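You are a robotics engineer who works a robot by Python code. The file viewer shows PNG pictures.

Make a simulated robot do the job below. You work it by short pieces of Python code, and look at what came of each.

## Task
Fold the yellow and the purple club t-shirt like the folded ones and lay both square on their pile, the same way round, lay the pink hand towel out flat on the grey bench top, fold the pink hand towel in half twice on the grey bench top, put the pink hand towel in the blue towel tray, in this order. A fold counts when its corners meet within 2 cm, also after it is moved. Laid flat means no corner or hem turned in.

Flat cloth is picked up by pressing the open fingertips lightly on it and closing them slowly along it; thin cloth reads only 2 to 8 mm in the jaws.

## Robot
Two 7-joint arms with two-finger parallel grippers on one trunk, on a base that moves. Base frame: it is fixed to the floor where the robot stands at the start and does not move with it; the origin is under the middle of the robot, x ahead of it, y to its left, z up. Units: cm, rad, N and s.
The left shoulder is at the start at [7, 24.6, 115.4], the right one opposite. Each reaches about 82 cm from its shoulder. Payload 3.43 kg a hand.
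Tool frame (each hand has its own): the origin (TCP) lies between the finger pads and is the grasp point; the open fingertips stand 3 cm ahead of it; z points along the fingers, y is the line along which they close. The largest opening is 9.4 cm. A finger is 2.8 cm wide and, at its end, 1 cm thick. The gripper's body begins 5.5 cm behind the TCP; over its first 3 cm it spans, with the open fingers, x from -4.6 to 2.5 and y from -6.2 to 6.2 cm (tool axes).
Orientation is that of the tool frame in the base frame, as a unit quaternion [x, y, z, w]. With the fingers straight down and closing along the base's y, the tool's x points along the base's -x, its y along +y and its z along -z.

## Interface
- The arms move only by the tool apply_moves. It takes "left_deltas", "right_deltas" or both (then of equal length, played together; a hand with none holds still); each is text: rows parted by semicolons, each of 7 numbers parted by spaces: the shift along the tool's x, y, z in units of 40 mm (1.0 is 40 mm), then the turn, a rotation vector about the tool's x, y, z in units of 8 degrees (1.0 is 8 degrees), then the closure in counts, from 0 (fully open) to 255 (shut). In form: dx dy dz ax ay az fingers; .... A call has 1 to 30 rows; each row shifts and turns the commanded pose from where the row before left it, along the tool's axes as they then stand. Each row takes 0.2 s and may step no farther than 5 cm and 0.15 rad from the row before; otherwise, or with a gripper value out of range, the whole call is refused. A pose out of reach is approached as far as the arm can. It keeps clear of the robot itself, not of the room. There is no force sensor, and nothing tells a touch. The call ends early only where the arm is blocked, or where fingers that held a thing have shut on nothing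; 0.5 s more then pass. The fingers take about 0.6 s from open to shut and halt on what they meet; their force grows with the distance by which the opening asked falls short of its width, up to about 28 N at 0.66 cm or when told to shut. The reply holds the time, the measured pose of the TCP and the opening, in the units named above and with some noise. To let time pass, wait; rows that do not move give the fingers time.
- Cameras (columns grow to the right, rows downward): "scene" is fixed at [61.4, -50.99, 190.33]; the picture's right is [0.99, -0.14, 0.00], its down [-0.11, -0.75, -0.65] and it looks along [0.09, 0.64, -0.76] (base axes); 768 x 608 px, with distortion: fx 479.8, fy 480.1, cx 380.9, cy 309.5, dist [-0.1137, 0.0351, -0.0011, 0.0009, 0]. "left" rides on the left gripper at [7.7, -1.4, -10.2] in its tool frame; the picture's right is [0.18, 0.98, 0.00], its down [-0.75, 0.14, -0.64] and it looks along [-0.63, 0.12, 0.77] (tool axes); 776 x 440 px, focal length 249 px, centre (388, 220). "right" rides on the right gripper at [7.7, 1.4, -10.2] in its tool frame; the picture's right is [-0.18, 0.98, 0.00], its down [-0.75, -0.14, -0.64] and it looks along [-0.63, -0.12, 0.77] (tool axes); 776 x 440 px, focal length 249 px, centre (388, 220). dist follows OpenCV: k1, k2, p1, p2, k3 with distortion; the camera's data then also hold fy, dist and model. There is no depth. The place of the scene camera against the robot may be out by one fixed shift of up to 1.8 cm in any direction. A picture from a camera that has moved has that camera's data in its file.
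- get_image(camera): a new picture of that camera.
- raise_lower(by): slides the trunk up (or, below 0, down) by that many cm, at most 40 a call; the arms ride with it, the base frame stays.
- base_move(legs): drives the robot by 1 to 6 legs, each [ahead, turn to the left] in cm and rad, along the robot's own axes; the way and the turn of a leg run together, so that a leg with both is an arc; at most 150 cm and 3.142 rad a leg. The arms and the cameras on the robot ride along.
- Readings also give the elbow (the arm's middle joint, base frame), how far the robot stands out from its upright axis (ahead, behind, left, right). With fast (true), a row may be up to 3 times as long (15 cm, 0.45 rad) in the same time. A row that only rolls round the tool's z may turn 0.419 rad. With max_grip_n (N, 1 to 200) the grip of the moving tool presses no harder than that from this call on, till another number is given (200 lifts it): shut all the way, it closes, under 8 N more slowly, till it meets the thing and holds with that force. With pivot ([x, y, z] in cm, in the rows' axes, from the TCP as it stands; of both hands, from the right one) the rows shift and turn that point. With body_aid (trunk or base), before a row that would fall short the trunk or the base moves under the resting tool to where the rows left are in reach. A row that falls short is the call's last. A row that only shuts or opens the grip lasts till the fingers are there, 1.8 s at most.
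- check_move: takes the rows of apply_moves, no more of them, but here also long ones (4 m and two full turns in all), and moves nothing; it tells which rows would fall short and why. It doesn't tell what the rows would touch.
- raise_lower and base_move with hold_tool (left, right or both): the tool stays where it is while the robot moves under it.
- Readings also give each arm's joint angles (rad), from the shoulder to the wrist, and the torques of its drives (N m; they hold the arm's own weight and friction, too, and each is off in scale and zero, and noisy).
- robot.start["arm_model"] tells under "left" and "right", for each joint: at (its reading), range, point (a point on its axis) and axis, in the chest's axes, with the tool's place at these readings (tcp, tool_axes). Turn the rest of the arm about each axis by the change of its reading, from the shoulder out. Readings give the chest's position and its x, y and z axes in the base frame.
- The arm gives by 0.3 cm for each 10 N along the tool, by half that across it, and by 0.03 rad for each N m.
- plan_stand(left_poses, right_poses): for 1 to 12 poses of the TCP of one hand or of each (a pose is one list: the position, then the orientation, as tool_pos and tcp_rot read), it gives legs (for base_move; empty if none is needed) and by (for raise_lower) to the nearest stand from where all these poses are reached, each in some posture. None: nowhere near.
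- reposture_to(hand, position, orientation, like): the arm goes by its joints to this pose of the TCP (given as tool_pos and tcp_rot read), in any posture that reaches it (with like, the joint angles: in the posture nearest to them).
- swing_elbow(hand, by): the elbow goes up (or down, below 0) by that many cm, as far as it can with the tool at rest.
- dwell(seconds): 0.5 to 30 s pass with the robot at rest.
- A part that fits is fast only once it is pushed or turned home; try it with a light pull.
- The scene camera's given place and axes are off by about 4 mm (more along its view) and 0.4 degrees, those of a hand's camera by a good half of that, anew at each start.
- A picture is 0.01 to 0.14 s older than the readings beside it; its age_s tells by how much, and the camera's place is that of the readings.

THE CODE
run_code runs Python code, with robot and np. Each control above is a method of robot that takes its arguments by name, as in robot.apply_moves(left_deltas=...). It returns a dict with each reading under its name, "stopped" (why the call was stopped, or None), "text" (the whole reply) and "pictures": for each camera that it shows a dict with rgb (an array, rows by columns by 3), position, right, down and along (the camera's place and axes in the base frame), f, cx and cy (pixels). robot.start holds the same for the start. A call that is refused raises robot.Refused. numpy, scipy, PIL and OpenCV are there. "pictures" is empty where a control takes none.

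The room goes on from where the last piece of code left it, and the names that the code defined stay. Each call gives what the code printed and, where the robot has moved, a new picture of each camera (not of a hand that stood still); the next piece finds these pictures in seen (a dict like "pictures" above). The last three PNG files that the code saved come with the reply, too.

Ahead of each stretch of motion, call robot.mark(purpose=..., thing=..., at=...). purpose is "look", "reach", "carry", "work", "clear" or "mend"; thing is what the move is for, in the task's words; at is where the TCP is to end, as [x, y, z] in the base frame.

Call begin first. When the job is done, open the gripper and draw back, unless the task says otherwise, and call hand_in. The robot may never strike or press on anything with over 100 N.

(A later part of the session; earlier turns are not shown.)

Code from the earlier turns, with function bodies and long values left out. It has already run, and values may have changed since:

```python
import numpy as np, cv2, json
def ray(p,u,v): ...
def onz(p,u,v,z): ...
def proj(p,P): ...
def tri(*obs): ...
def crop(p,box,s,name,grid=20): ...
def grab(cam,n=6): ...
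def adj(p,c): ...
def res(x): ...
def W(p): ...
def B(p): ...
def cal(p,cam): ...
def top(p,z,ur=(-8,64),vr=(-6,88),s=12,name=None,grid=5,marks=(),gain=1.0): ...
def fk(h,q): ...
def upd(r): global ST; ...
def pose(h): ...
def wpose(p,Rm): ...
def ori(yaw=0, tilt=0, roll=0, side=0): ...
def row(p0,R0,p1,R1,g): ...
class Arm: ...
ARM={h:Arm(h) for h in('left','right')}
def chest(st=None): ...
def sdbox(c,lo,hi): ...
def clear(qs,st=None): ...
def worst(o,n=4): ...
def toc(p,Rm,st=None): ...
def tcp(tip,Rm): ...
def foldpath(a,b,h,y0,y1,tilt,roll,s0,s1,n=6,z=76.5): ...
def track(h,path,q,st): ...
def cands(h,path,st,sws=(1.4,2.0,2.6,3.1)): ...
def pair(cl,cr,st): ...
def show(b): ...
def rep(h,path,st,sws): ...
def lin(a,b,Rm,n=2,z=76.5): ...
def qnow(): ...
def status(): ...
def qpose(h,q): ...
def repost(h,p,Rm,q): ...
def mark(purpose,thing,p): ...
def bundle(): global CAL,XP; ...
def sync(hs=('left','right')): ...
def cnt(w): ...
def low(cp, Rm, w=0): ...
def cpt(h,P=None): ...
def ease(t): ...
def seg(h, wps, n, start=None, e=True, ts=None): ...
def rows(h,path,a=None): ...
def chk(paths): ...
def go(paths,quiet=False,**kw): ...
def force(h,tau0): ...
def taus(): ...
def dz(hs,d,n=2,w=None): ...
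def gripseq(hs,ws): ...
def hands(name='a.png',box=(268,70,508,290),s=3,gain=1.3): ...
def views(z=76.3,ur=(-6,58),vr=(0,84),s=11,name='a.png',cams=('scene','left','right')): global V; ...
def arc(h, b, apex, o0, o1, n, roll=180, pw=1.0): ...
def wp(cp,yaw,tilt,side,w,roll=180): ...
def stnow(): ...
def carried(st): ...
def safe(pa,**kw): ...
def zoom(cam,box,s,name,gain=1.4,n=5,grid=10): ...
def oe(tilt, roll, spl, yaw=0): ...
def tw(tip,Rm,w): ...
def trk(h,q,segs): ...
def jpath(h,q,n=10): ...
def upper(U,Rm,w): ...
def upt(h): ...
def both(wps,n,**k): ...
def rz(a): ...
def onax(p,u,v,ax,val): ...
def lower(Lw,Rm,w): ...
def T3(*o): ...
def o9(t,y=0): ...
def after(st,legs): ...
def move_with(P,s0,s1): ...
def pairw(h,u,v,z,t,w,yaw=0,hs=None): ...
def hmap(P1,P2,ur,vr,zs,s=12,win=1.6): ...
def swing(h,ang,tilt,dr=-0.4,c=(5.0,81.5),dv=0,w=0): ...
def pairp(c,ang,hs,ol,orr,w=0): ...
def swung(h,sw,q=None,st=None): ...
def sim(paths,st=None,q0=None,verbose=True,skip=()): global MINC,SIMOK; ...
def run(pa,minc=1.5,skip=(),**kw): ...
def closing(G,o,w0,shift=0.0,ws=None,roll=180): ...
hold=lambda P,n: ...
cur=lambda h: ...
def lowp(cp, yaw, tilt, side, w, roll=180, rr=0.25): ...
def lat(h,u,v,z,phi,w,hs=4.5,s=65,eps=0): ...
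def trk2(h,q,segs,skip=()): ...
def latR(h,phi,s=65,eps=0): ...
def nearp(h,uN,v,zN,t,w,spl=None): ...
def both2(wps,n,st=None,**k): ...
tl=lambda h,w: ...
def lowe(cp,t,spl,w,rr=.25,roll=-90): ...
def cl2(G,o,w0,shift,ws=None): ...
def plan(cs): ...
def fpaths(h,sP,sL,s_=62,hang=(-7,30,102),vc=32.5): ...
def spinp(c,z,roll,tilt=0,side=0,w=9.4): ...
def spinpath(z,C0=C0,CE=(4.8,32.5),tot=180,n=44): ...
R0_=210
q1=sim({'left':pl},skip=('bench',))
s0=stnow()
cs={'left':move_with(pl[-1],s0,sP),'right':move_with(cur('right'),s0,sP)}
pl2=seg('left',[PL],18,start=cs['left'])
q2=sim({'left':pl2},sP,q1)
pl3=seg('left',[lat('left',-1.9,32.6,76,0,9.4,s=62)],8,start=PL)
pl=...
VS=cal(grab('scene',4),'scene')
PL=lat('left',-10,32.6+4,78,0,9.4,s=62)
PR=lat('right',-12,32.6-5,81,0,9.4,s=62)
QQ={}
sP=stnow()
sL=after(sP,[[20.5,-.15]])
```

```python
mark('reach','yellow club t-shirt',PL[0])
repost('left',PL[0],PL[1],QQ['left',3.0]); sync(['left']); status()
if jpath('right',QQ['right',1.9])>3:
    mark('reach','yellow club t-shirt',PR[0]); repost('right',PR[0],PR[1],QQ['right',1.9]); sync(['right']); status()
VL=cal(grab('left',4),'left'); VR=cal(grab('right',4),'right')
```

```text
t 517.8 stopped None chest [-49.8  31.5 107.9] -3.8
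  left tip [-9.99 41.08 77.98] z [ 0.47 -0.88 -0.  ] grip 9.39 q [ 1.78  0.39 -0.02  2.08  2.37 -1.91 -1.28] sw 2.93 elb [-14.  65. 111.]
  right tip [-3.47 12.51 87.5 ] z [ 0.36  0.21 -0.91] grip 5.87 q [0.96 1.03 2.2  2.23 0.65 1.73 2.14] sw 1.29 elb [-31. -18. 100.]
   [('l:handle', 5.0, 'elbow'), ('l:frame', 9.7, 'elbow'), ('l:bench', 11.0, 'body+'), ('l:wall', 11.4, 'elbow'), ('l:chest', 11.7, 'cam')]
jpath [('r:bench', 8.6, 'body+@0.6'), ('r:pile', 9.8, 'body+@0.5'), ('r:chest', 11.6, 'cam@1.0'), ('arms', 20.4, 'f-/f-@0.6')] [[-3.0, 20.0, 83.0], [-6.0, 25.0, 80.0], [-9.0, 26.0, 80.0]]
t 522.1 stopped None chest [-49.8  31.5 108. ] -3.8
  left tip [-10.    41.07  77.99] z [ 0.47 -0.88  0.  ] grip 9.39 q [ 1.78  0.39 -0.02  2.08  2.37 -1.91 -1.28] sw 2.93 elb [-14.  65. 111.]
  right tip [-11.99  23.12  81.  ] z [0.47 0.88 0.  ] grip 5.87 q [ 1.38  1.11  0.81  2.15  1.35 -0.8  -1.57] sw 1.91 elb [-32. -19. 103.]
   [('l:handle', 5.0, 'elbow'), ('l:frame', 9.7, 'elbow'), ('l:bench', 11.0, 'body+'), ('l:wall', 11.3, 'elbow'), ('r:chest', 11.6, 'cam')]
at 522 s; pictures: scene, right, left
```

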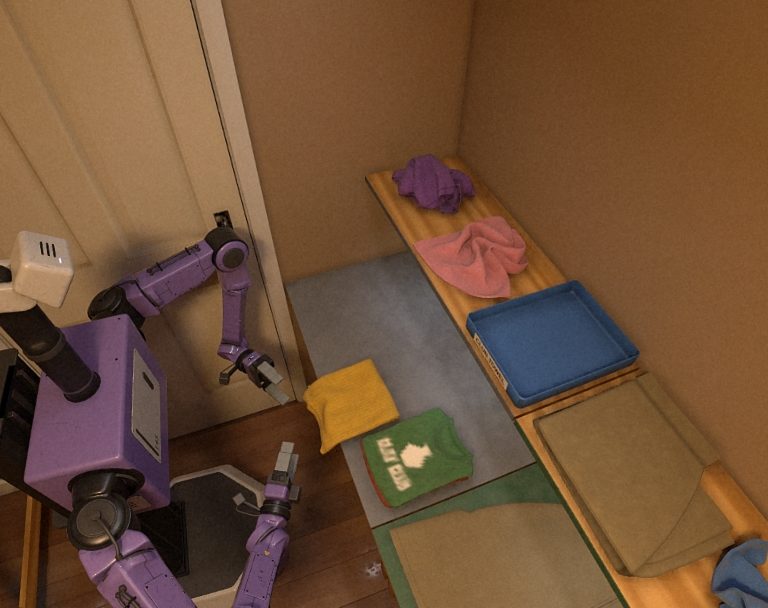

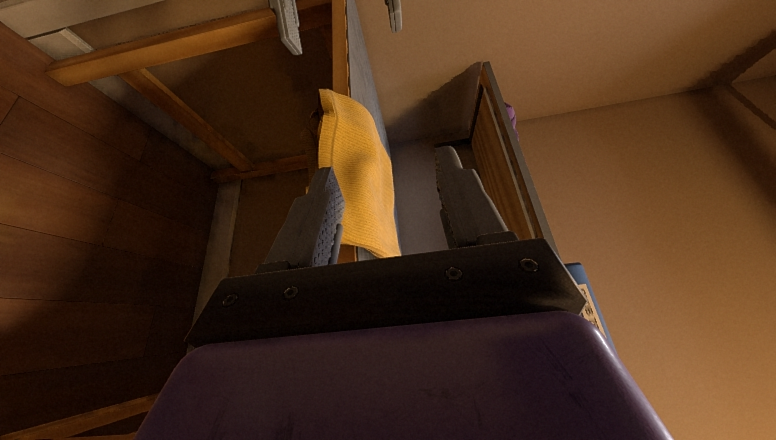

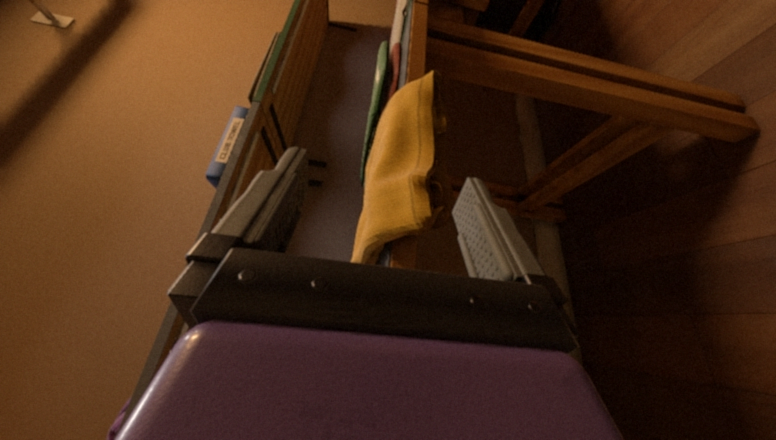

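```python
VL=zoom('left',(340,55,480,275),5,'a.png',2.2,8); VR=zoom('right',(280,70,420,270),5,'b.png',2.0,8); VS=zoom('scene',(290,350,410,465),8,'c.png',1.4,8)
print(B(VL['position']),B(VR['position']))
```

```text
[-23.17041741  49.00819969  79.44782781] [-24.85021443  14.79973894  82.54598469]
at 522 s; pictures: a.png, b.png, c.png
```

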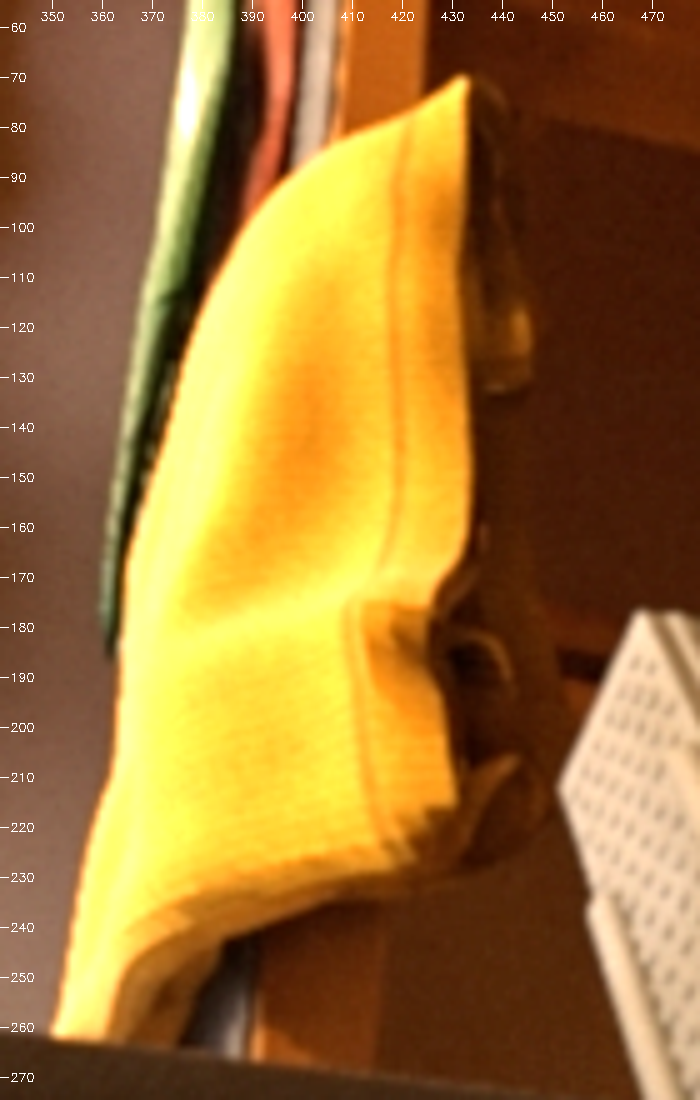

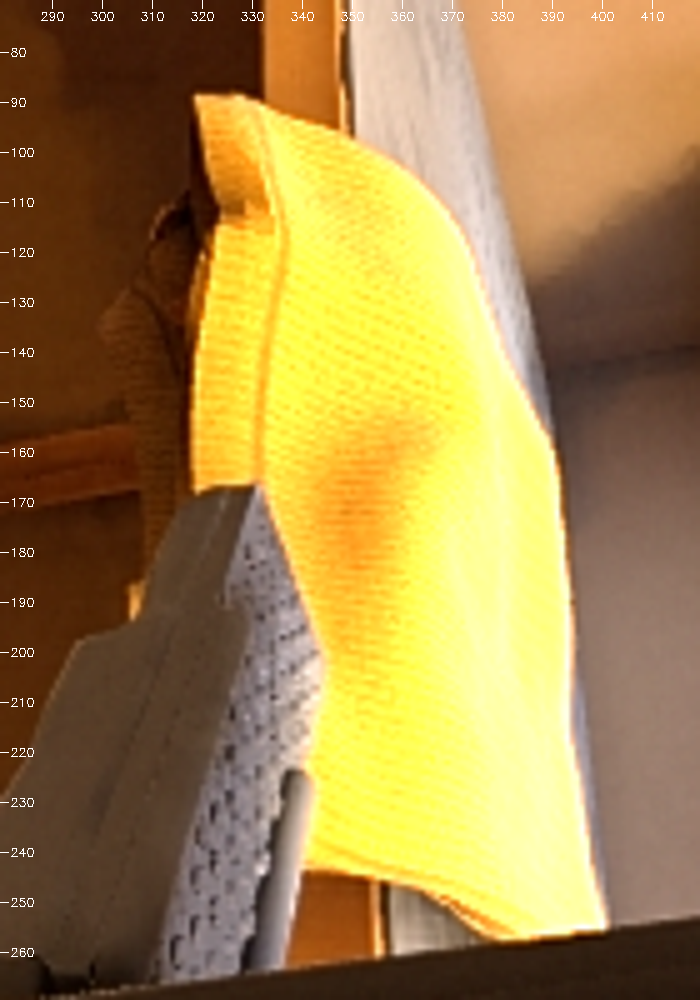

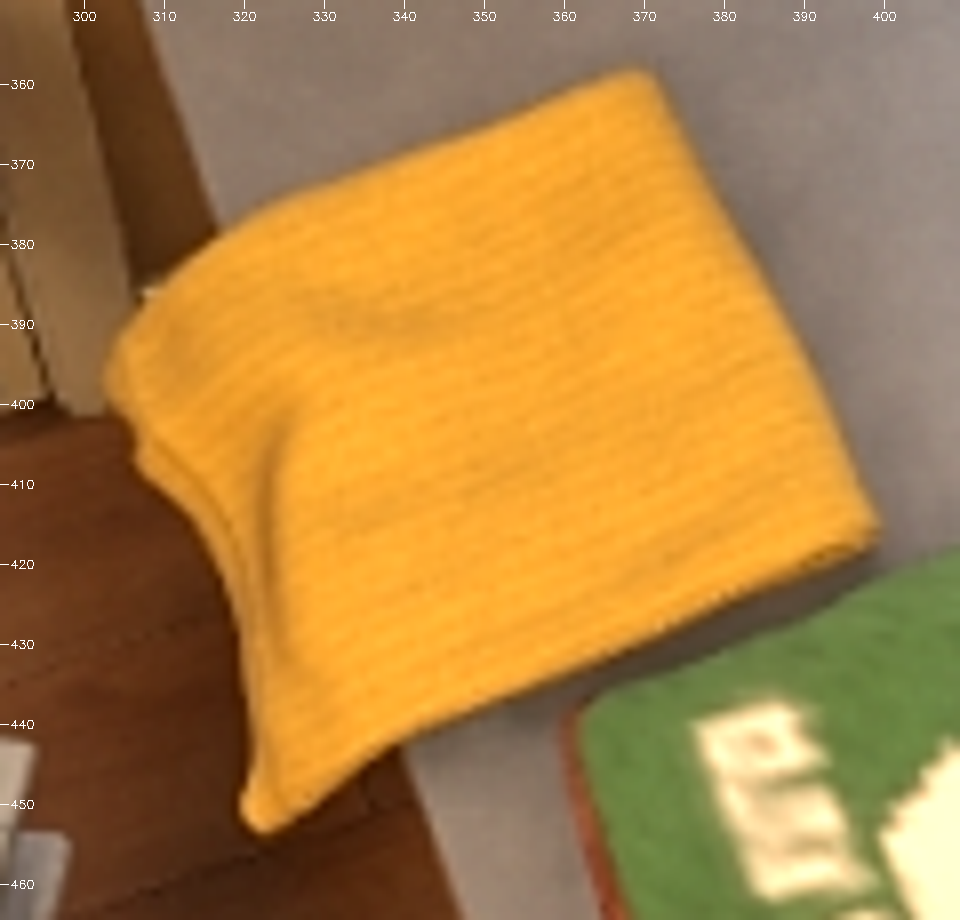

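```python
print('hem L corner',T3((VL,430,218),(VR,319,89)),T3((VL,430,218),(VS,303,395)))
print('hem kink',T3((VL,426,175),(VR,323,113)))
print('hem R corner',T3((VL,433,70),(VS,322,453)))
print('neck L tip',T3((VL,451,210),(VR,299,135)), 'neck R?',T3((VL,446,130),(VR,306,191)))
print('shoulder L',T3((VL,436,227),(VR,312,112)))
```

```text
hem L corner (array([-4.9, 40.6, 73.6]), [0.02, 0.02]) (array([-5.1, 40.7, 73.6]), [0.0, 0.0])
hem kink (array([-5.1, 36.6, 74.1]), [0.01, 0.01])
hem R corner (array([-4.9, 22.6, 73.6]), [0.11, 0.11])
neck L tip (array([-1.4, 37.6, 69.8]), [0.4, 0.4]) neck R? (array([-2.7, 28.6, 71.3]), [0.02, 0.02])
shoulder L (array([-2.3, 40.1, 71.8]), [0.31, 0.31])
at 522 s; pictures: none, as the robot has not moved
```

```python
vc=32.1
def latl(h,u,dv,zl,w,phi=0):
    g=1 if h=='left' else -1; return lat(h,u,vc+g*dv,zl+w/2,phi,w,s=62)
pa={h:seg(h,[latl(h,-8,3.2,69.3,9.4),latl(h,-1.9,0,68.9,9.4)],12,ts=[0,.5,1]) for h in ARM}
pb={h:seg(h,[latl(h,-2.2,0,71,8.2),latl(h,-3.4,0,73.5,6.2),latl(h,-4.0,0,75.4,4.4),latl(h,-2.0,0,75.6,4.0)],13,start=pa[h][-1],ts=[0,.25,.5,.72,1]) for h in ARM}
mark('reach','yellow club t-shirt',pb['right'][-1][0])
run({h:pa[h]+pb[h] for h in ARM})
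VL=zoom('left',(290,0,490,260),4,'a.png',2.0,5); VR=zoom('right',(290,0,490,260),4,'b.png',2.0,5); VS=cal(grab('scene',4),'scene'); top(VS,77,(-12,24),(15,50),22,'c.png',gain=1.3)
```

```text
sim 25 err {'left': 0.01, 'right': 0.01} lim {'left': (0.43, 5), 'right': (0.39, 4)} step {'left': [1.4, 0.001], 'right': [1.7, 0]} dq {'left': 0.04, 'right': 0.07} 
    [('l:bench', 2.9, 'box@11'), ('r:bench', 2.9, 'box@11'), ('l:handle', 4.9, 'elbow@1'), ('r:pile', 6.9, 'body+@11'), ('l:frame', 9.7, 'elbow@0')] 
    {'left': [1.77, 0.28, 0.11, 1.87, 2.43, -1.74, -1.18], 'right': [1.3, 0.77, 0.96, 1.77, 1.47, -0.83, -1.45]}
err {'left': ([0.03, -0.02, 0.0], 0.006), 'right': ([-0.05, 0.04, -0.01], 0.006)}
t 527.6 stopped None chest [-49.8  31.5 108. ] -3.8
  left tip [-1.97 36.58 77.59] z [ 0.47 -0.88 -0.  ] grip 4.0 q [ 1.78  0.28  0.11  1.87  2.42 -1.74 -1.19] sw 2.87 elb [-13.  62. 111.]
  right tip [-2.05 27.64 77.58] z [ 0.47  0.88 -0.  ] grip 4.06 q [ 1.29  0.78  0.97  1.77  1.46 -0.82 -1.45] sw 1.94 elb [-25. -13. 100.]
   [('l:bench', 2.9, 'body+'), ('r:bench', 3.0, 'body-'), ('r:pile', 7.0, 'body-'), ('l:handle', 8.1, 'elbow'), ('l:frame', 12.7, 'elbow')]
at 528 s; pictures: scene, right, left, a.png, b.png, c.png
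```

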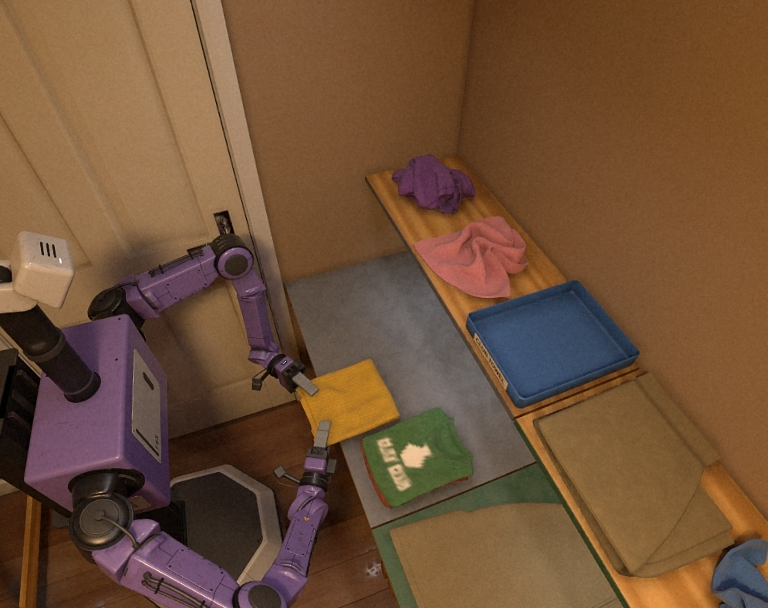

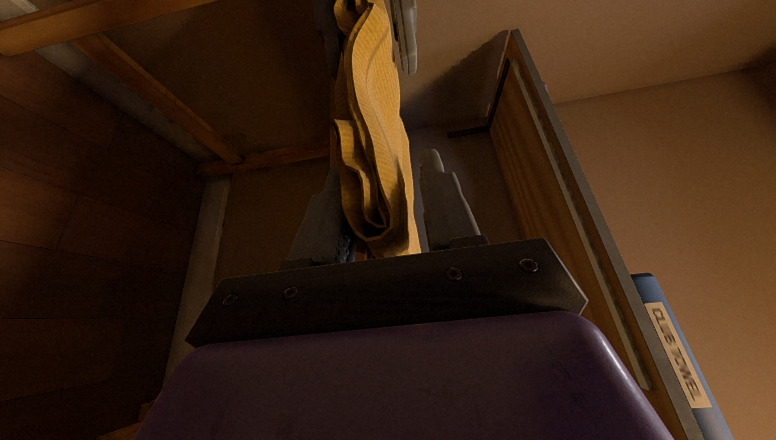

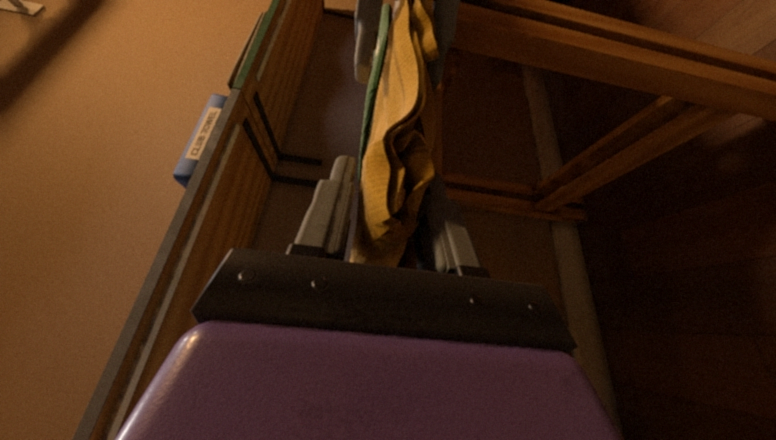

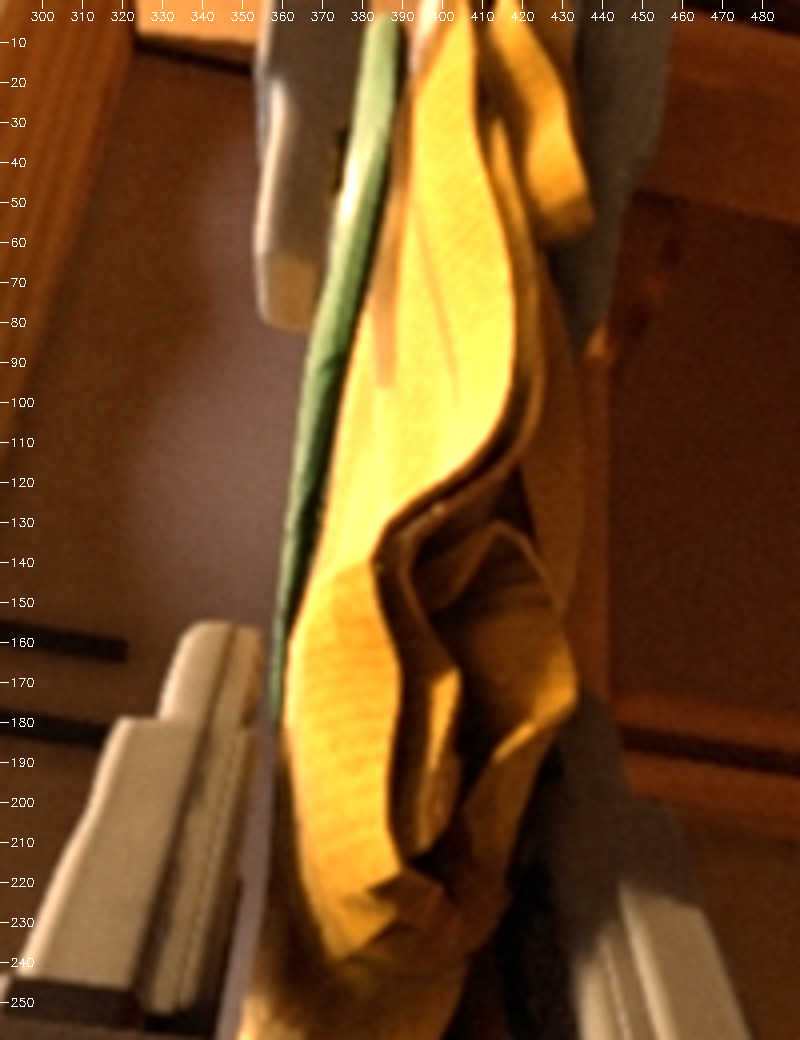

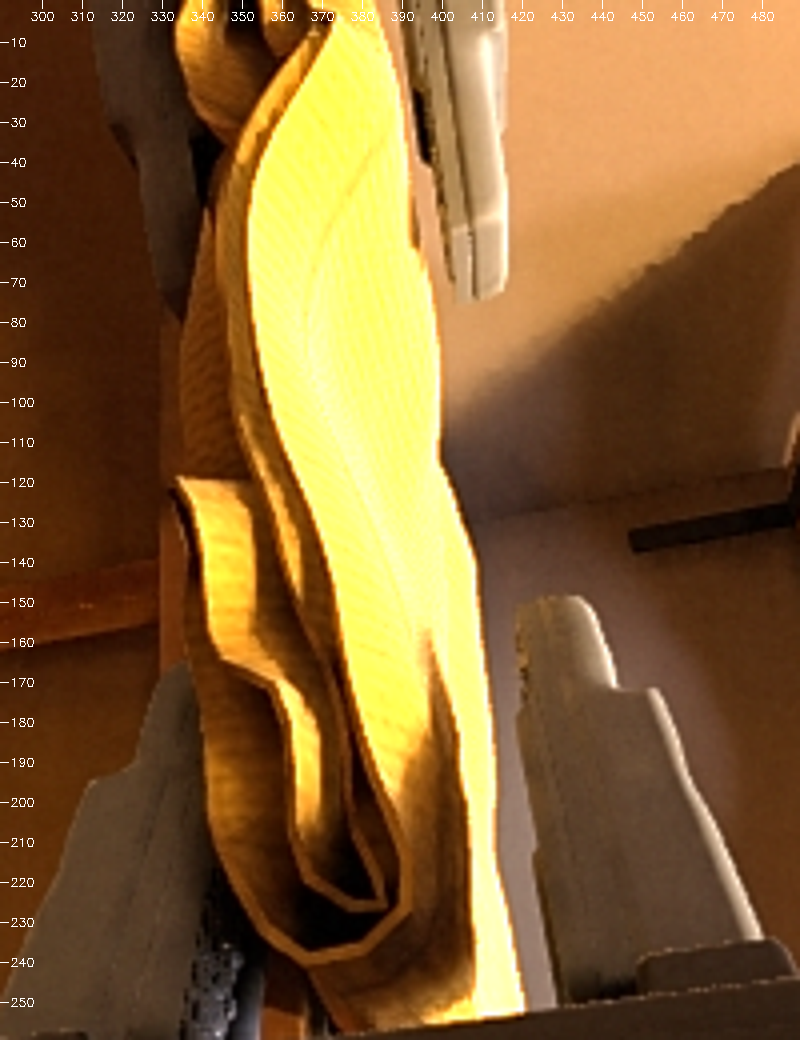

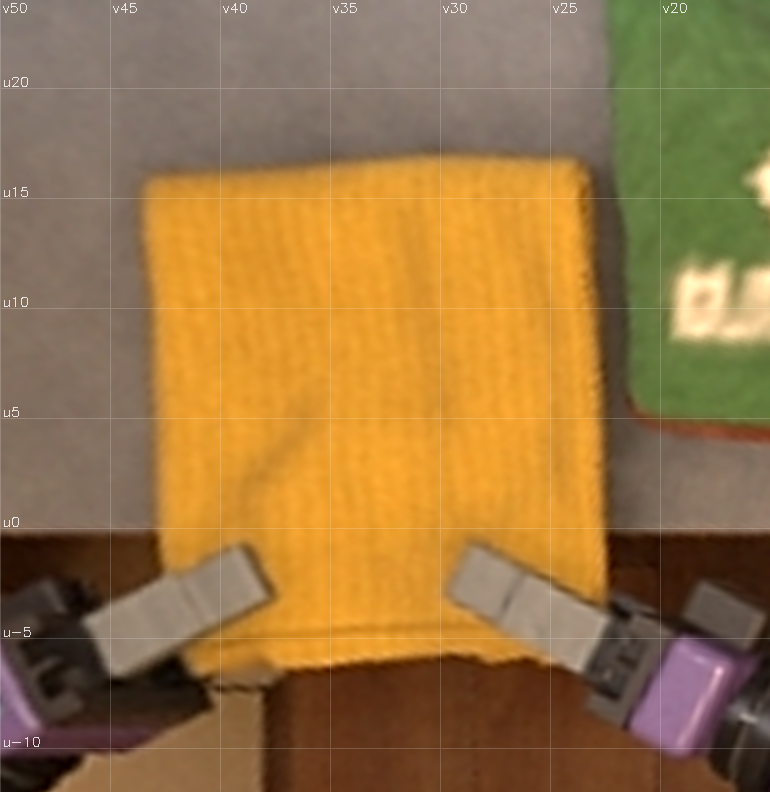

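```python
def zg(cam,box,s,name,g=0.55,n=10):
    p=cal(grab(cam,n),cam); q=dict(p); q['rgb']=(255*np.clip(p['rgb']/200.,0,1)**g).astype(np.uint8); crop(q,box,s,name,10); return p
VL=zg('left',(360,0,480,270),4.5,'a.png'); VR=zg('right',(300,0,420,270),4.5,'b.png')
print(B(VL['position']),B(VR['position']))
for nm,P in(('L',VL),('R',VR)):
    print(nm,[proj(P,W(np.array(x))).round(0).tolist() for x in([-7,37.6,75.7],[-7,27,75.7],[-5,41,75.7],[-5,23.5,75.7],[-3,32,75.5],[0,32,75.8],[0,32,72.8])])
```

```text
[-15.1658399   44.5021382   79.00626908] [-14.84618664  19.35561987  79.17635887]
L [[447.0, 152.0], [446.0, 5.0], [431.0, 242.0], [435.0, 9.0], [427.0, 121.0], [411.0, 149.0], [448.0, 155.0]]
R [[323.0, -15.0], [321.0, 130.0], [335.0, -8.0], [339.0, 224.0], [344.0, 112.0], [361.0, 141.0], [323.0, 148.0]]
at 528 s; pictures: a.png, b.png
```

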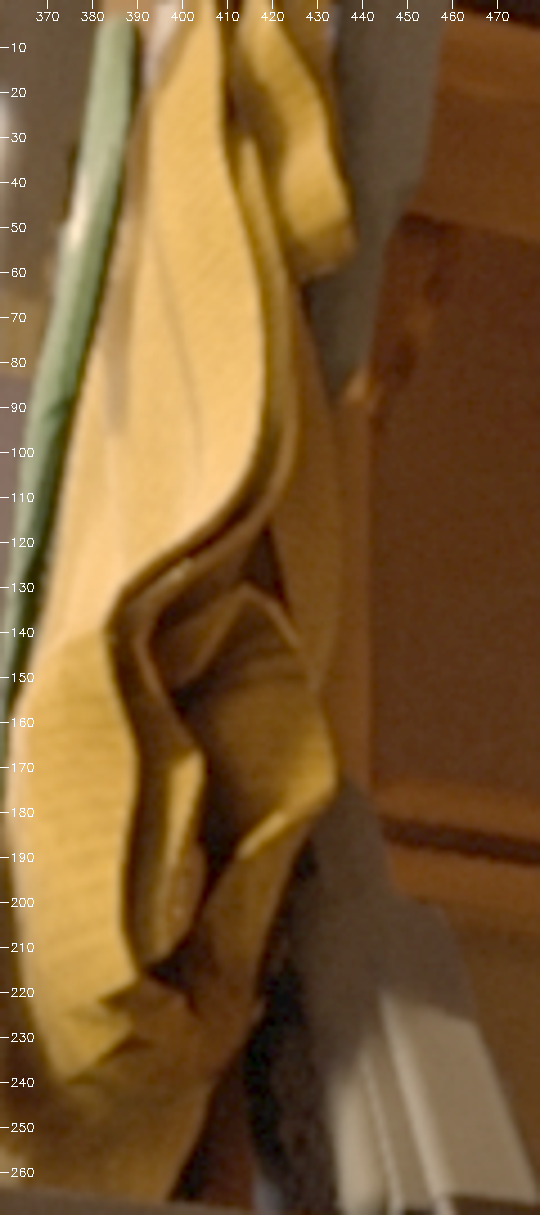

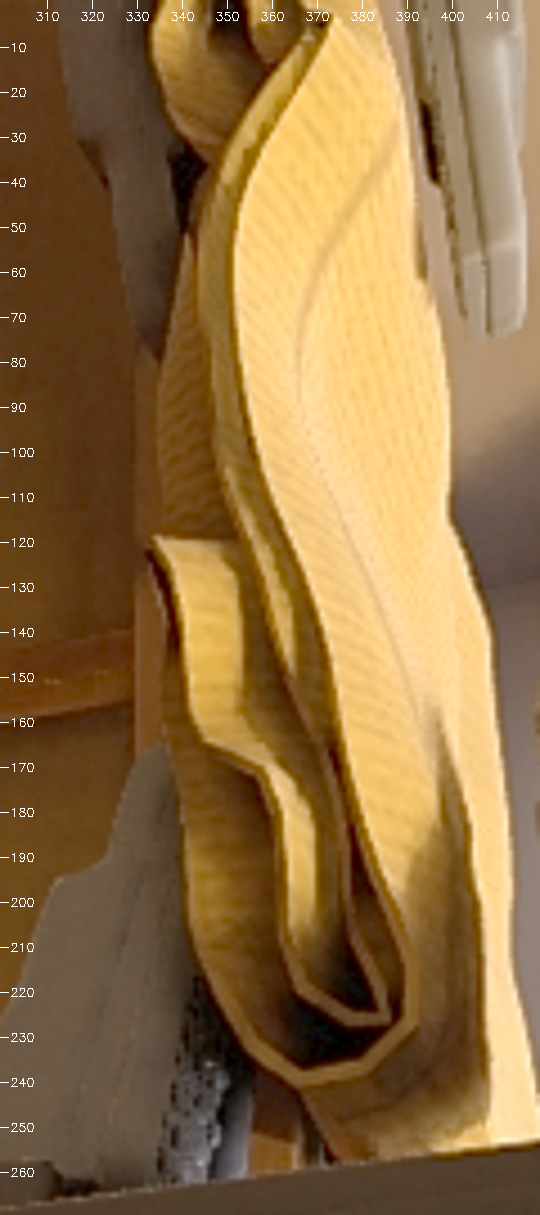

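```python
def L2(h,u,zl,w,hs=4.5,s=62,phi=0): return lat(h,u,vc,zl+w/2,phi,w,hs=hs,s=s)
pa={h:seg(h,[L2(h,-4,73.5,6.5,4.7,56),L2(h,-4.5,70.2,9.4,5,47),L2(h,-1,69.2,9.4,5,38),L2(h,1.0,68.6,9.4,5,35),L2(h,1.0,67.5,9.4,5,35)],18) for h in ARM}
q1=sim(pa)
pb={h:seg(h,[L2(h,3.1,67.5,9.4,5,35)],5,start=pa[h][-1]) for h in ARM}
pb={h:pb[h]+seg(h,[L2(h,2.6,69.5,9.4,5.2,37),L2(h,-2.5,69.5,9.4,6.5,55),L2(h,-3,69.5,9.4,7.5,62)],12,start=pb[h][-1],ts=[0,.25,.75,1]) for h in ARM}
q2=sim(pb,None,q1)
```

```text
sim 18 err {'left': 0.01, 'right': 0.01} lim {'left': (0.02, 5), 'right': (0.63, 4)} step {'left': [0.9, 0.046], 'right': [0.9, 0.046]} dq {'left': 0.04, 'right': 0.08} 
    [('r:bench', 3.4, 'body-@0'), ('l:bench', 3.4, 'body+@0'), ('l:handle', 5.4, 'elbow@9'), ('r:pile', 7.4, 'body-@0'), ('arms', 7.9, 'cam/cam@17')] 
    {'left': [1.48, 0.36, 0.39, 1.8, 2.84, -1.8, -1.48], 'right': [0.92, 0.67, 1.23, 1.7, 2.08, -1.01, -2.05]}
sim 17 err {'left': 0.01, 'right': 0} lim {'left': (0.02, 5), 'right': (0.76, 4)} step {'left': [1.4, 0.069], 'right': [1.4, 0.069]} dq {'left': 0.07, 'right': 0.11} 
    [('l:bench', 2.0, 'body-@5'), ('r:bench', 2.0, 'body+@5'), ('l:handle', 5.8, 'elbow@11'), ('r:pile', 6.0, 'body+@5'), ('arms', 7.9, 'cam/cam@2')] 
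    {'left': [1.66, 0.34, 0.09, 1.79, 2.37, -1.79, -1.16], 'right': [1.23, 0.8, 0.95, 1.69, 1.38, -0.92, -1.35]}
at 528 s; pictures: none, as the robot has not moved
```

```python
pa={h:seg(h,[L2(h,-4,73.5,6.5,4.7,57),L2(h,-4.5,70.2,9.4,5,48),L2(h,-1,69.2,9.4,5,40),L2(h,0.8,68.6,9.4,5,38),L2(h,0.8,67.55,9.4,5,38)],17) for h in ARM}
pb={h:pa[h]+seg(h,[L2(h,2.9,67.55,9.4,5,38)],5,start=pa[h][-1]) for h in ARM}
mark('mend','yellow club t-shirt',pb['right'][-1][0])
run(pb,minc=1.2)
VL=zg('left',(280,0,560,260),4,'a.png',.7,5); VR=zg('right',(230,0,510,260),4,'b.png',.7,5); VS=cal(grab('scene',4),'scene'); top(VS,77,(-12,24),(15,50),22,'c.png',gain=1.3)
```

```text
sim 22 err {'left': 0.01, 'right': 0.01} lim {'left': (0.07, 5), 'right': (0.64, 4)} step {'left': [1.0, 0.047], 'right': [1.0, 0.047]} dq {'left': 0.04, 'right': 0.08} 
    [('l:bench', 1.8, 'body-@21'), ('r:bench', 1.9, 'body+@21'), ('l:handle', 5.5, 'elbow@9'), ('r:pile', 5.9, 'body+@21'), ('arms', 9.5, 'cam/cam@19')] 
    {'left': [1.52, 0.33, 0.35, 1.74, 2.79, -1.73, -1.42], 'right': [0.97, 0.65, 1.21, 1.63, 1.99, -0.94, -1.95]}
err {'left': ([-0.09, 0.01, 0.19], 0.013), 'right': ([-0.15, -0.05, 0.14], 0.004)}
t 533.1 stopped None chest [-49.9  31.5 108.1] -3.8
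  left tip [ 2.8  37.1  72.47] z [ 0.79 -0.62  0.01] grip 9.3 q [ 1.4   0.55  0.57  1.74  2.51 -1.52 -1.63] sw 2.33 elb [-15.  68. 101.]
  right tip [ 2.75 27.04 72.4 ] z [0.79 0.61 0.  ] grip 9.23 q [ 0.97  0.65  1.21  1.63  1.99 -0.94 -1.96] sw 1.73 elb [-26. -10.  93.]
   [('l:handle', 1.6, 'elbow'), ('l:bench', 2.0, 'body-'), ('r:bench', 2.0, 'body+'), ('r:pile', 6.0, 'body-'), ('l:frame', 7.4, 'elbow')]
at 533 s; pictures: scene, right, left, a.png, b.png, c.png
```

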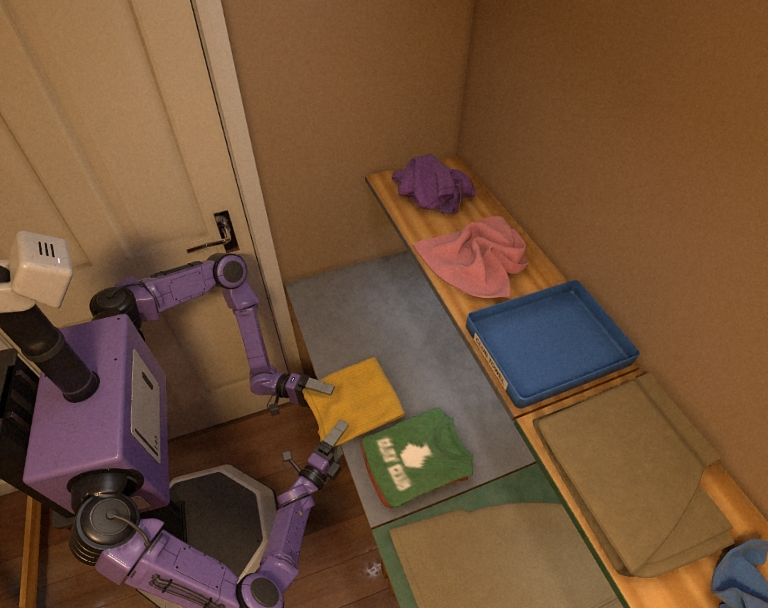

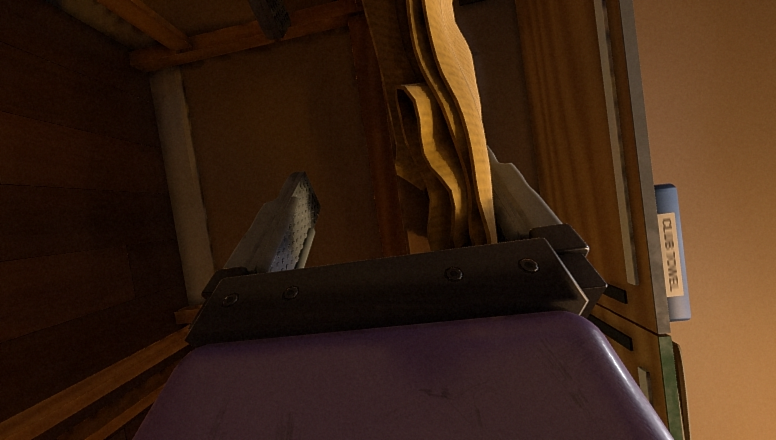

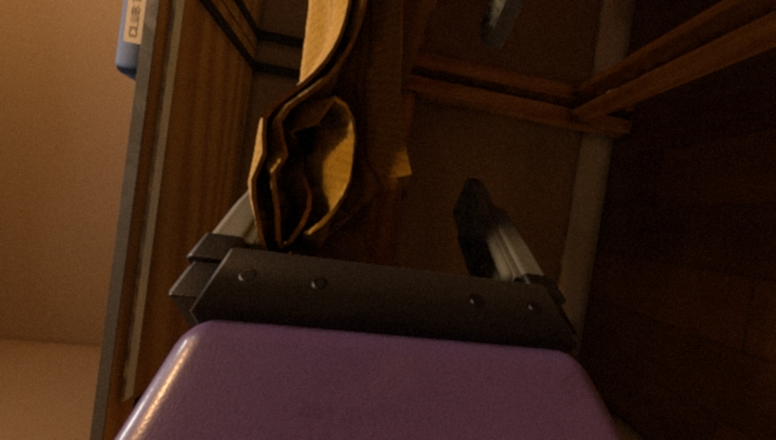

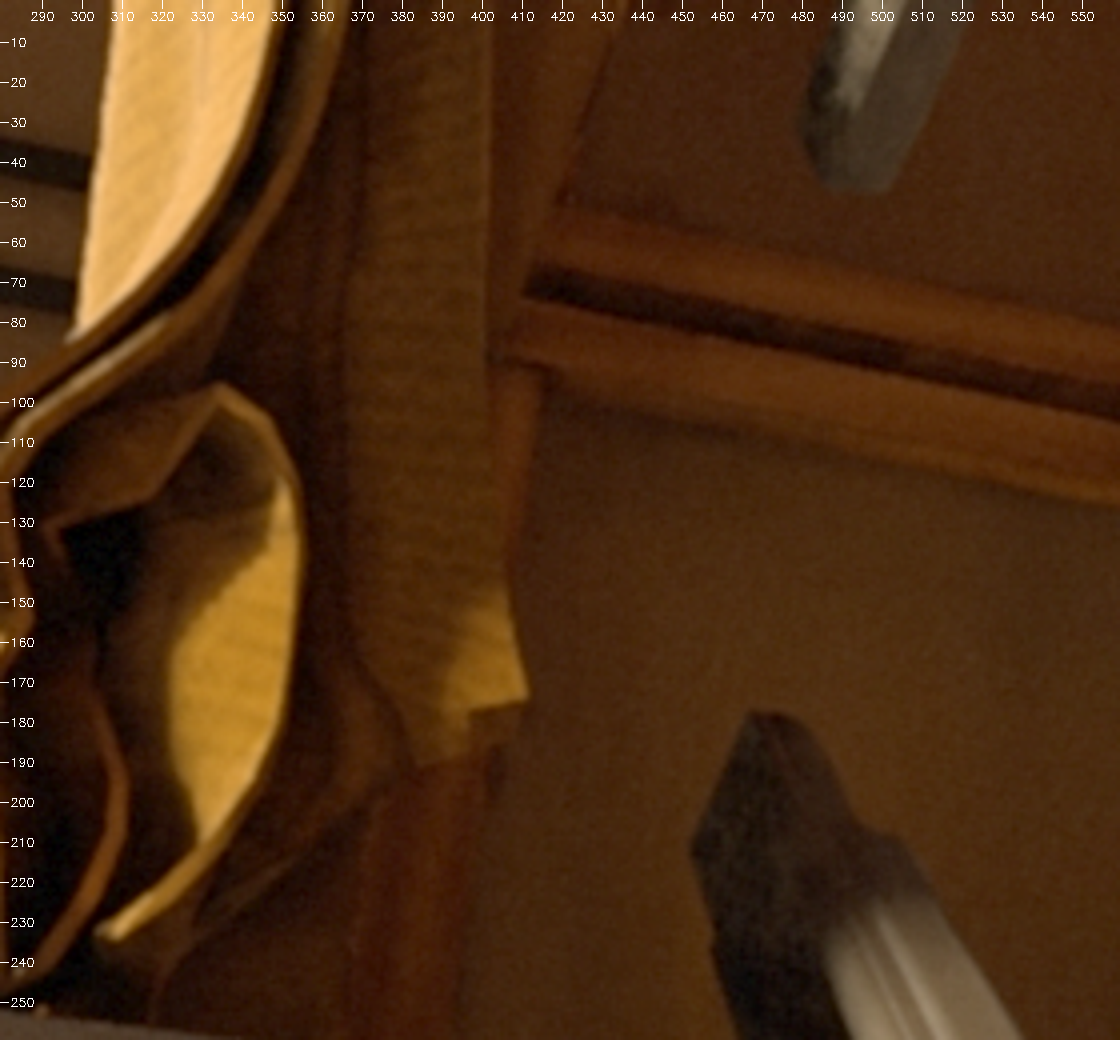

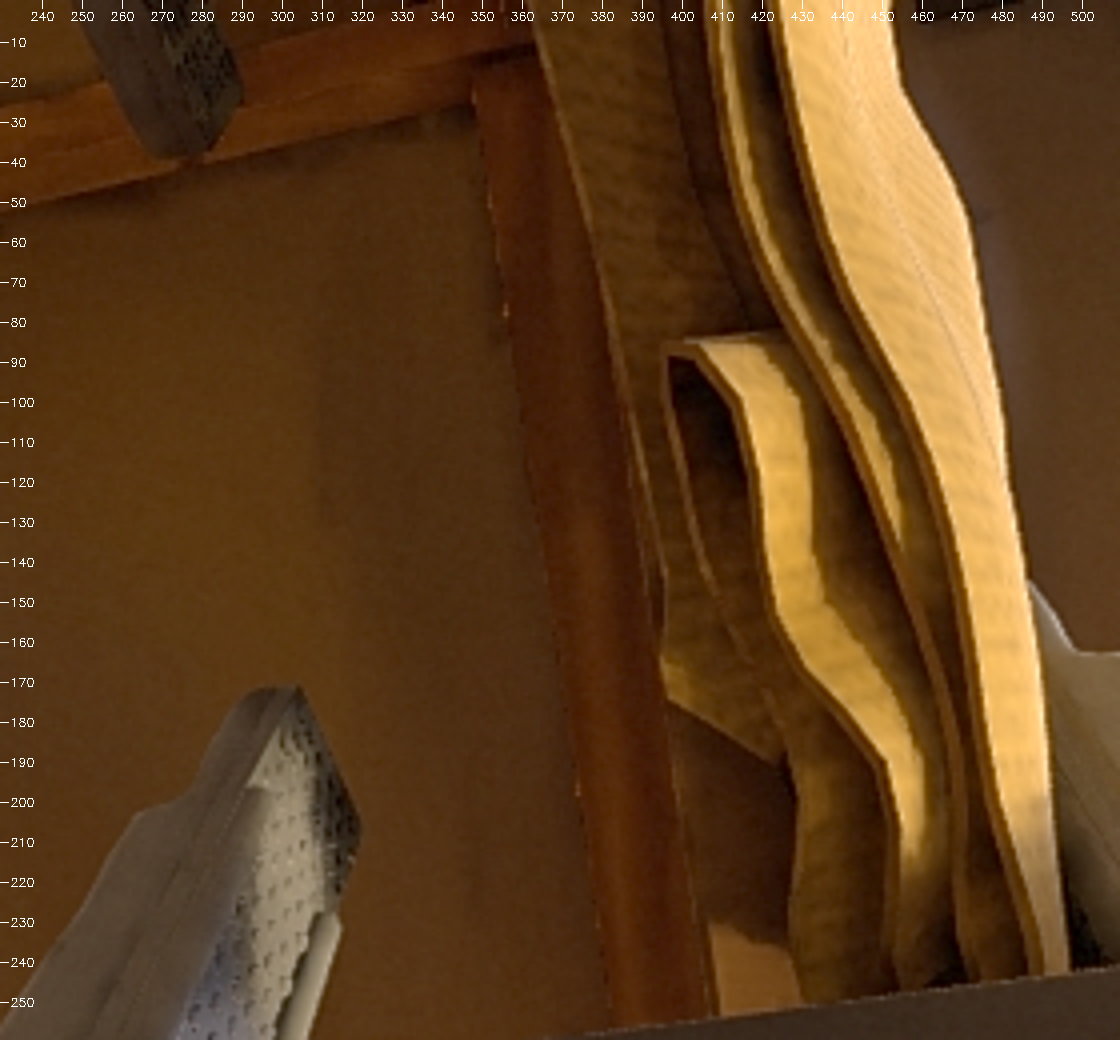

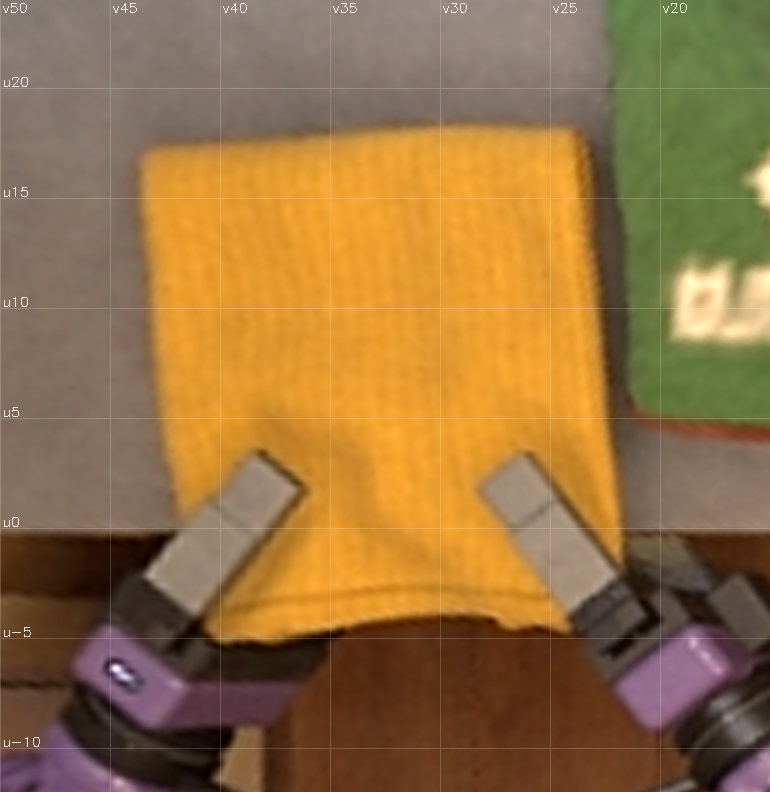

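```python
print(B(VL['position']),B(VR['position']))
for nm,P,px in(('neckL',VL,(411,174)),('neckL inner',VL,(400,190)),('shoulderL',VL,(325,238)),('neckR',VR,(396,175)),('collar mid L',VL,(401,20)),('collar mid R',VR,(368,20)),('flapR low',VR,(428,225)),('flapL low',VL,(355,140))):
    print(nm,[onax(P,*px,0,u).round(1).tolist() for u in(-1,-2,-3,-4)])
print([ (sw,swung('left',sw)) for sw in(2.6,2.75,2.85)])
```

```text
[-12.48560049  39.06315979  73.71568569] [-12.34236087  24.79177778  73.90582828]
neckL [[-1.0, 37.0, 71.7], [-2.0, 37.2, 71.9], [-3.0, 37.3, 72.1], [-4.0, 37.5, 72.3]]
neckL inner [[-1.0, 37.8, 72.1], [-2.0, 37.9, 72.3], [-3.0, 38.0, 72.4], [-4.0, 38.1, 72.5]]
shoulderL [[-1.0, 40.5, 75.2], [-2.0, 40.3, 75.1], [-3.0, 40.2, 74.9], [-4.0, 40.1, 74.8]]
neckR [[-1.0, 26.4, 73.3], [-2.0, 26.2, 73.4], [-3.0, 26.1, 73.4], [-4.0, 26.0, 73.5]]
collar mid L [[-1.0, 30.2, 73.2], [-2.0, 30.9, 73.3], [-3.0, 31.7, 73.3], [-4.0, 32.5, 73.3]]
collar mid R [[-1.0, 33.3, 73.1], [-2.0, 32.6, 73.2], [-3.0, 31.8, 73.2], [-4.0, 31.1, 73.3]]
flapR low [[-1.0, 23.9, 74.4], [-2.0, 24.0, 74.4], [-3.0, 24.1, 74.3], [-4.0, 24.2, 74.3]]
flapL low [[-1.0, 35.9, 74.5], [-2.0, 36.2, 74.4], [-3.0, 36.4, 74.4], [-4.0, 36.7, 74.3]]
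[(2.6, (array([ 1.50947161,  0.34761601,  0.36075954,  1.73499387,  2.76445294, -1.72670473, -1.43101184]), 2.4, 0.0)), (2.75, (array([ 1.54029875,  0.26594117,  0.28483406,  1.73264734,  2.86234   , -1.80211161, -1.34157634]), 3.1, 0.18)), (2.85, (array([ 1.54743139,  0.2549125 ,  0.26660154,  1.7282149 ,  2.86234   , -1.80646575, -1.32060222]), 3.3, 0.52))]
at 533 s; pictures: none, as the robot has not moved
```

```python
c0={h:cur(h) for h in ARM}
upd(robot.swing_elbow(hand='left',by=2.6)); status()
pa={h:seg(h,[L2(h,2.7,70,9.2,5,39),L2(h,1.8,71.3,8.2,5,41),L2(h,-1.7,72.4,7.2,5,47)],11,ts=[0,.25,.45,1]) for h in ARM}
mark('reach','yellow club t-shirt',pa['right'][-1][0])
run(pa,minc=1.2)
```

```text
t 534.3 stopped None chest [-49.9  31.5 108. ] -3.8
  left tip [ 2.8  37.09 72.46] z [ 0.78 -0.62  0.01] grip 9.3 q [ 1.5   0.37  0.38  1.74  2.74 -1.7  -1.45] sw 2.57 elb [-13.  63. 103.]
  right tip [ 2.76 27.04 72.4 ] z [0.79 0.62 0.  ] grip 9.23 q [ 0.97  0.65  1.21  1.63  2.   -0.94 -1.96] sw 1.73 elb [-26. -10.  93.]
   [('l:bench', 2.0, 'body-'), ('r:bench', 2.0, 'body+'), ('l:handle', 6.0, 'elbow'), ('r:pile', 6.0, 'body+'), ('arms', 9.6, 'cam/cam')]
sim 11 err {'left': 0.01, 'right': 0.01} lim {'left': (0.12, 5), 'right': (0.68, 4)} step {'left': [0.8, 0.023], 'right': [0.8, 0.023]} dq {'left': 0.03, 'right': 0.03} 
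    [('r:bench', 1.8, 'body+@0'), ('l:bench', 1.8, 'body-@0'), ('l:handle', 4.8, 'elbow@10'), ('r:pile', 5.8, 'body+@0'), ('arms', 9.6, 'cam/cam@0')] 
    {'left': [1.65, 0.4, 0.27, 1.93, 2.61, -1.72, -1.43], 'right': [1.08, 0.79, 1.13, 1.84, 1.85, -0.86, -1.9]}
err {'left': ([-0.01, 0.0, 0.03], 0.007), 'right': ([-0.01, -0.01, 0.03], 0.002)}
t 537.3 stopped None chest [-49.8  31.5 108.1] -3.8
  left tip [-1.71 37.1  76.02] z [ 0.68 -0.73 -0.  ] grip 7.11 q [ 1.61  0.52  0.35  1.94  2.47 -1.59 -1.54] sw 2.51 elb [-15.  67. 106.]
  right tip [-1.71 27.09 76.02] z [ 0.68  0.73 -0.  ] grip 7.29 q [ 1.08  0.8   1.13  1.84  1.85 -0.86 -1.91] sw 1.78 elb [-27. -14.  97.]
   [('l:handle', 1.8, 'elbow'), ('l:bench', 5.2, 'body+'), ('r:bench', 5.2, 'body-'), ('l:frame', 7.3, 'elbow'), ('l:wall', 8.7, 'elbow')]
at 537 s; pictures: scene, right, left
```

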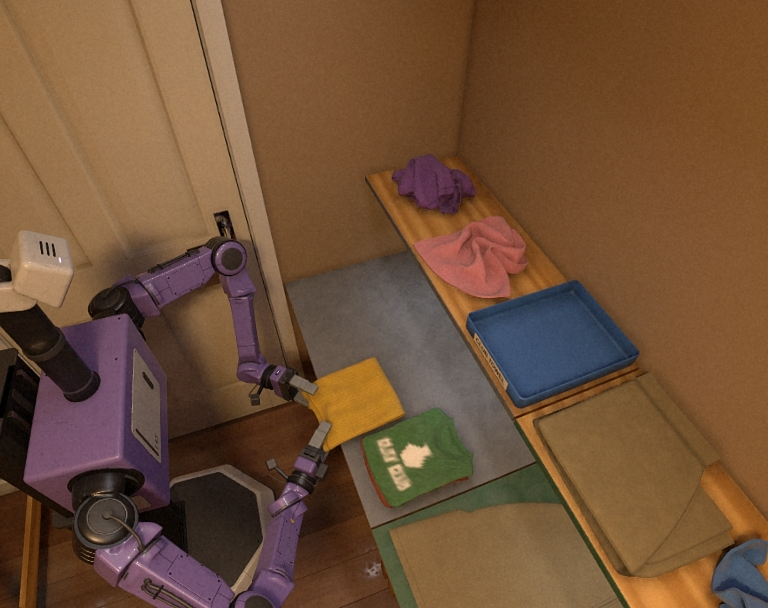

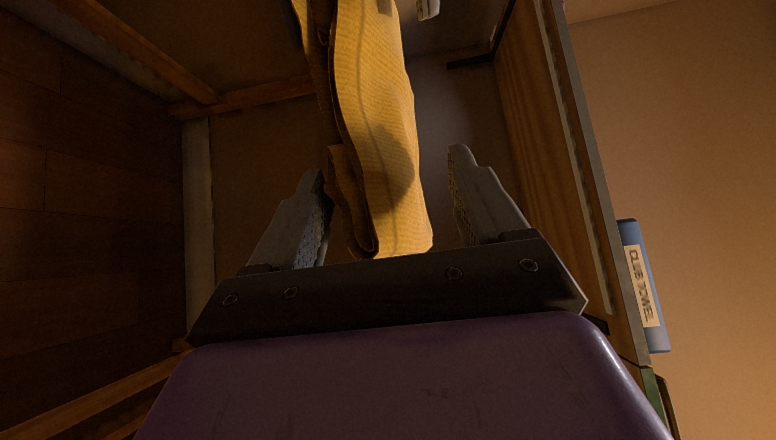

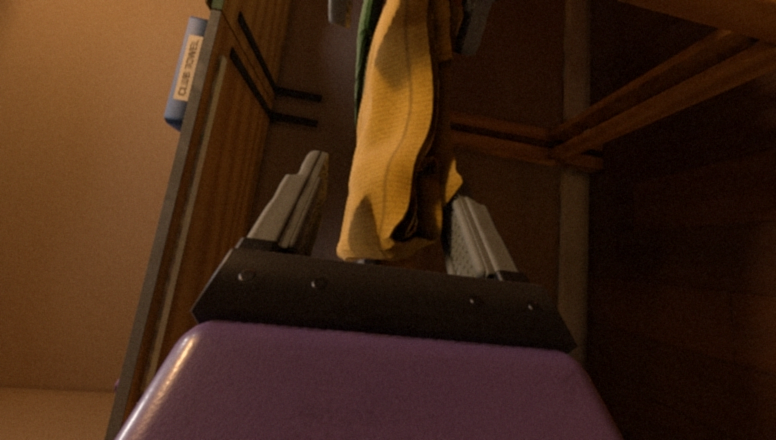

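```python
upd(robot.swing_elbow(hand='left',by=2.6))
pa={h:seg(h,[L2(h,-2.3,73.8,6,5,54),L2(h,-2.2,75.2,4.6,5,59),L2(h,-1.8,75.7,4,5,60)],9) for h in ARM}
run(pa,minc=1.2)
VL=zg('left',(330,0,490,270),4,'a.png',.7,6); VR=zg('right',(290,0,450,270),4,'b.png',.7,6); VS=cal(grab('scene',4),'scene'); top(VS,77,(-12,24),(15,50),22,'c.png',gain=1.3)
```

```text
sim 9 err {'left': 0.01, 'right': 0.01} lim {'left': (0.07, 5), 'right': (0.67, 4)} step {'left': [0.3, 0.035], 'right': [0.3, 0.035]} dq {'left': 0.03, 'right': 0.06} 
    [('l:bench', 3.1, 'body+@8'), ('r:bench', 3.1, 'body-@8'), ('r:pile', 7.1, 'body-@8'), ('l:handle', 9.2, 'elbow@0'), ('l:frame', 14.2, 'elbow@0')] 
    {'left': [1.78, 0.19, 0.04, 1.89, 2.59, -1.87, -1.11], 'right': [1.27, 0.8, 1.0, 1.78, 1.48, -0.81, -1.49]}
err {'left': ([-0.05, 0.01, 0.0], 0.007), 'right': ([-0.01, -0.0, -0.03], 0.005)}
t 540.8 stopped None chest [-49.8  31.5 108.1] -3.8
  left tip [-1.86 37.11 77.69] z [ 0.5  -0.87 -0.  ] grip 4.02 q [ 1.78  0.28  0.1   1.89  2.47 -1.76 -1.2 ] sw 2.88 elb [-13.  61. 111.]
  right tip [-1.8  27.09 77.66] z [ 0.5   0.87 -0.  ] grip 4.0 q [ 1.26  0.8   1.    1.79  1.48 -0.8  -1.5 ] sw 1.91 elb [-25. -14. 100.]
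   [('l:bench', 3.2, 'body+'), ('r:bench', 3.2, 'body-'), ('r:pile', 7.2, 'body+'), ('l:handle', 8.3, 'elbow'), ('l:frame', 12.8, 'elbow')]
at 541 s; pictures: scene, right, left, a.png, b.png, c.png
```

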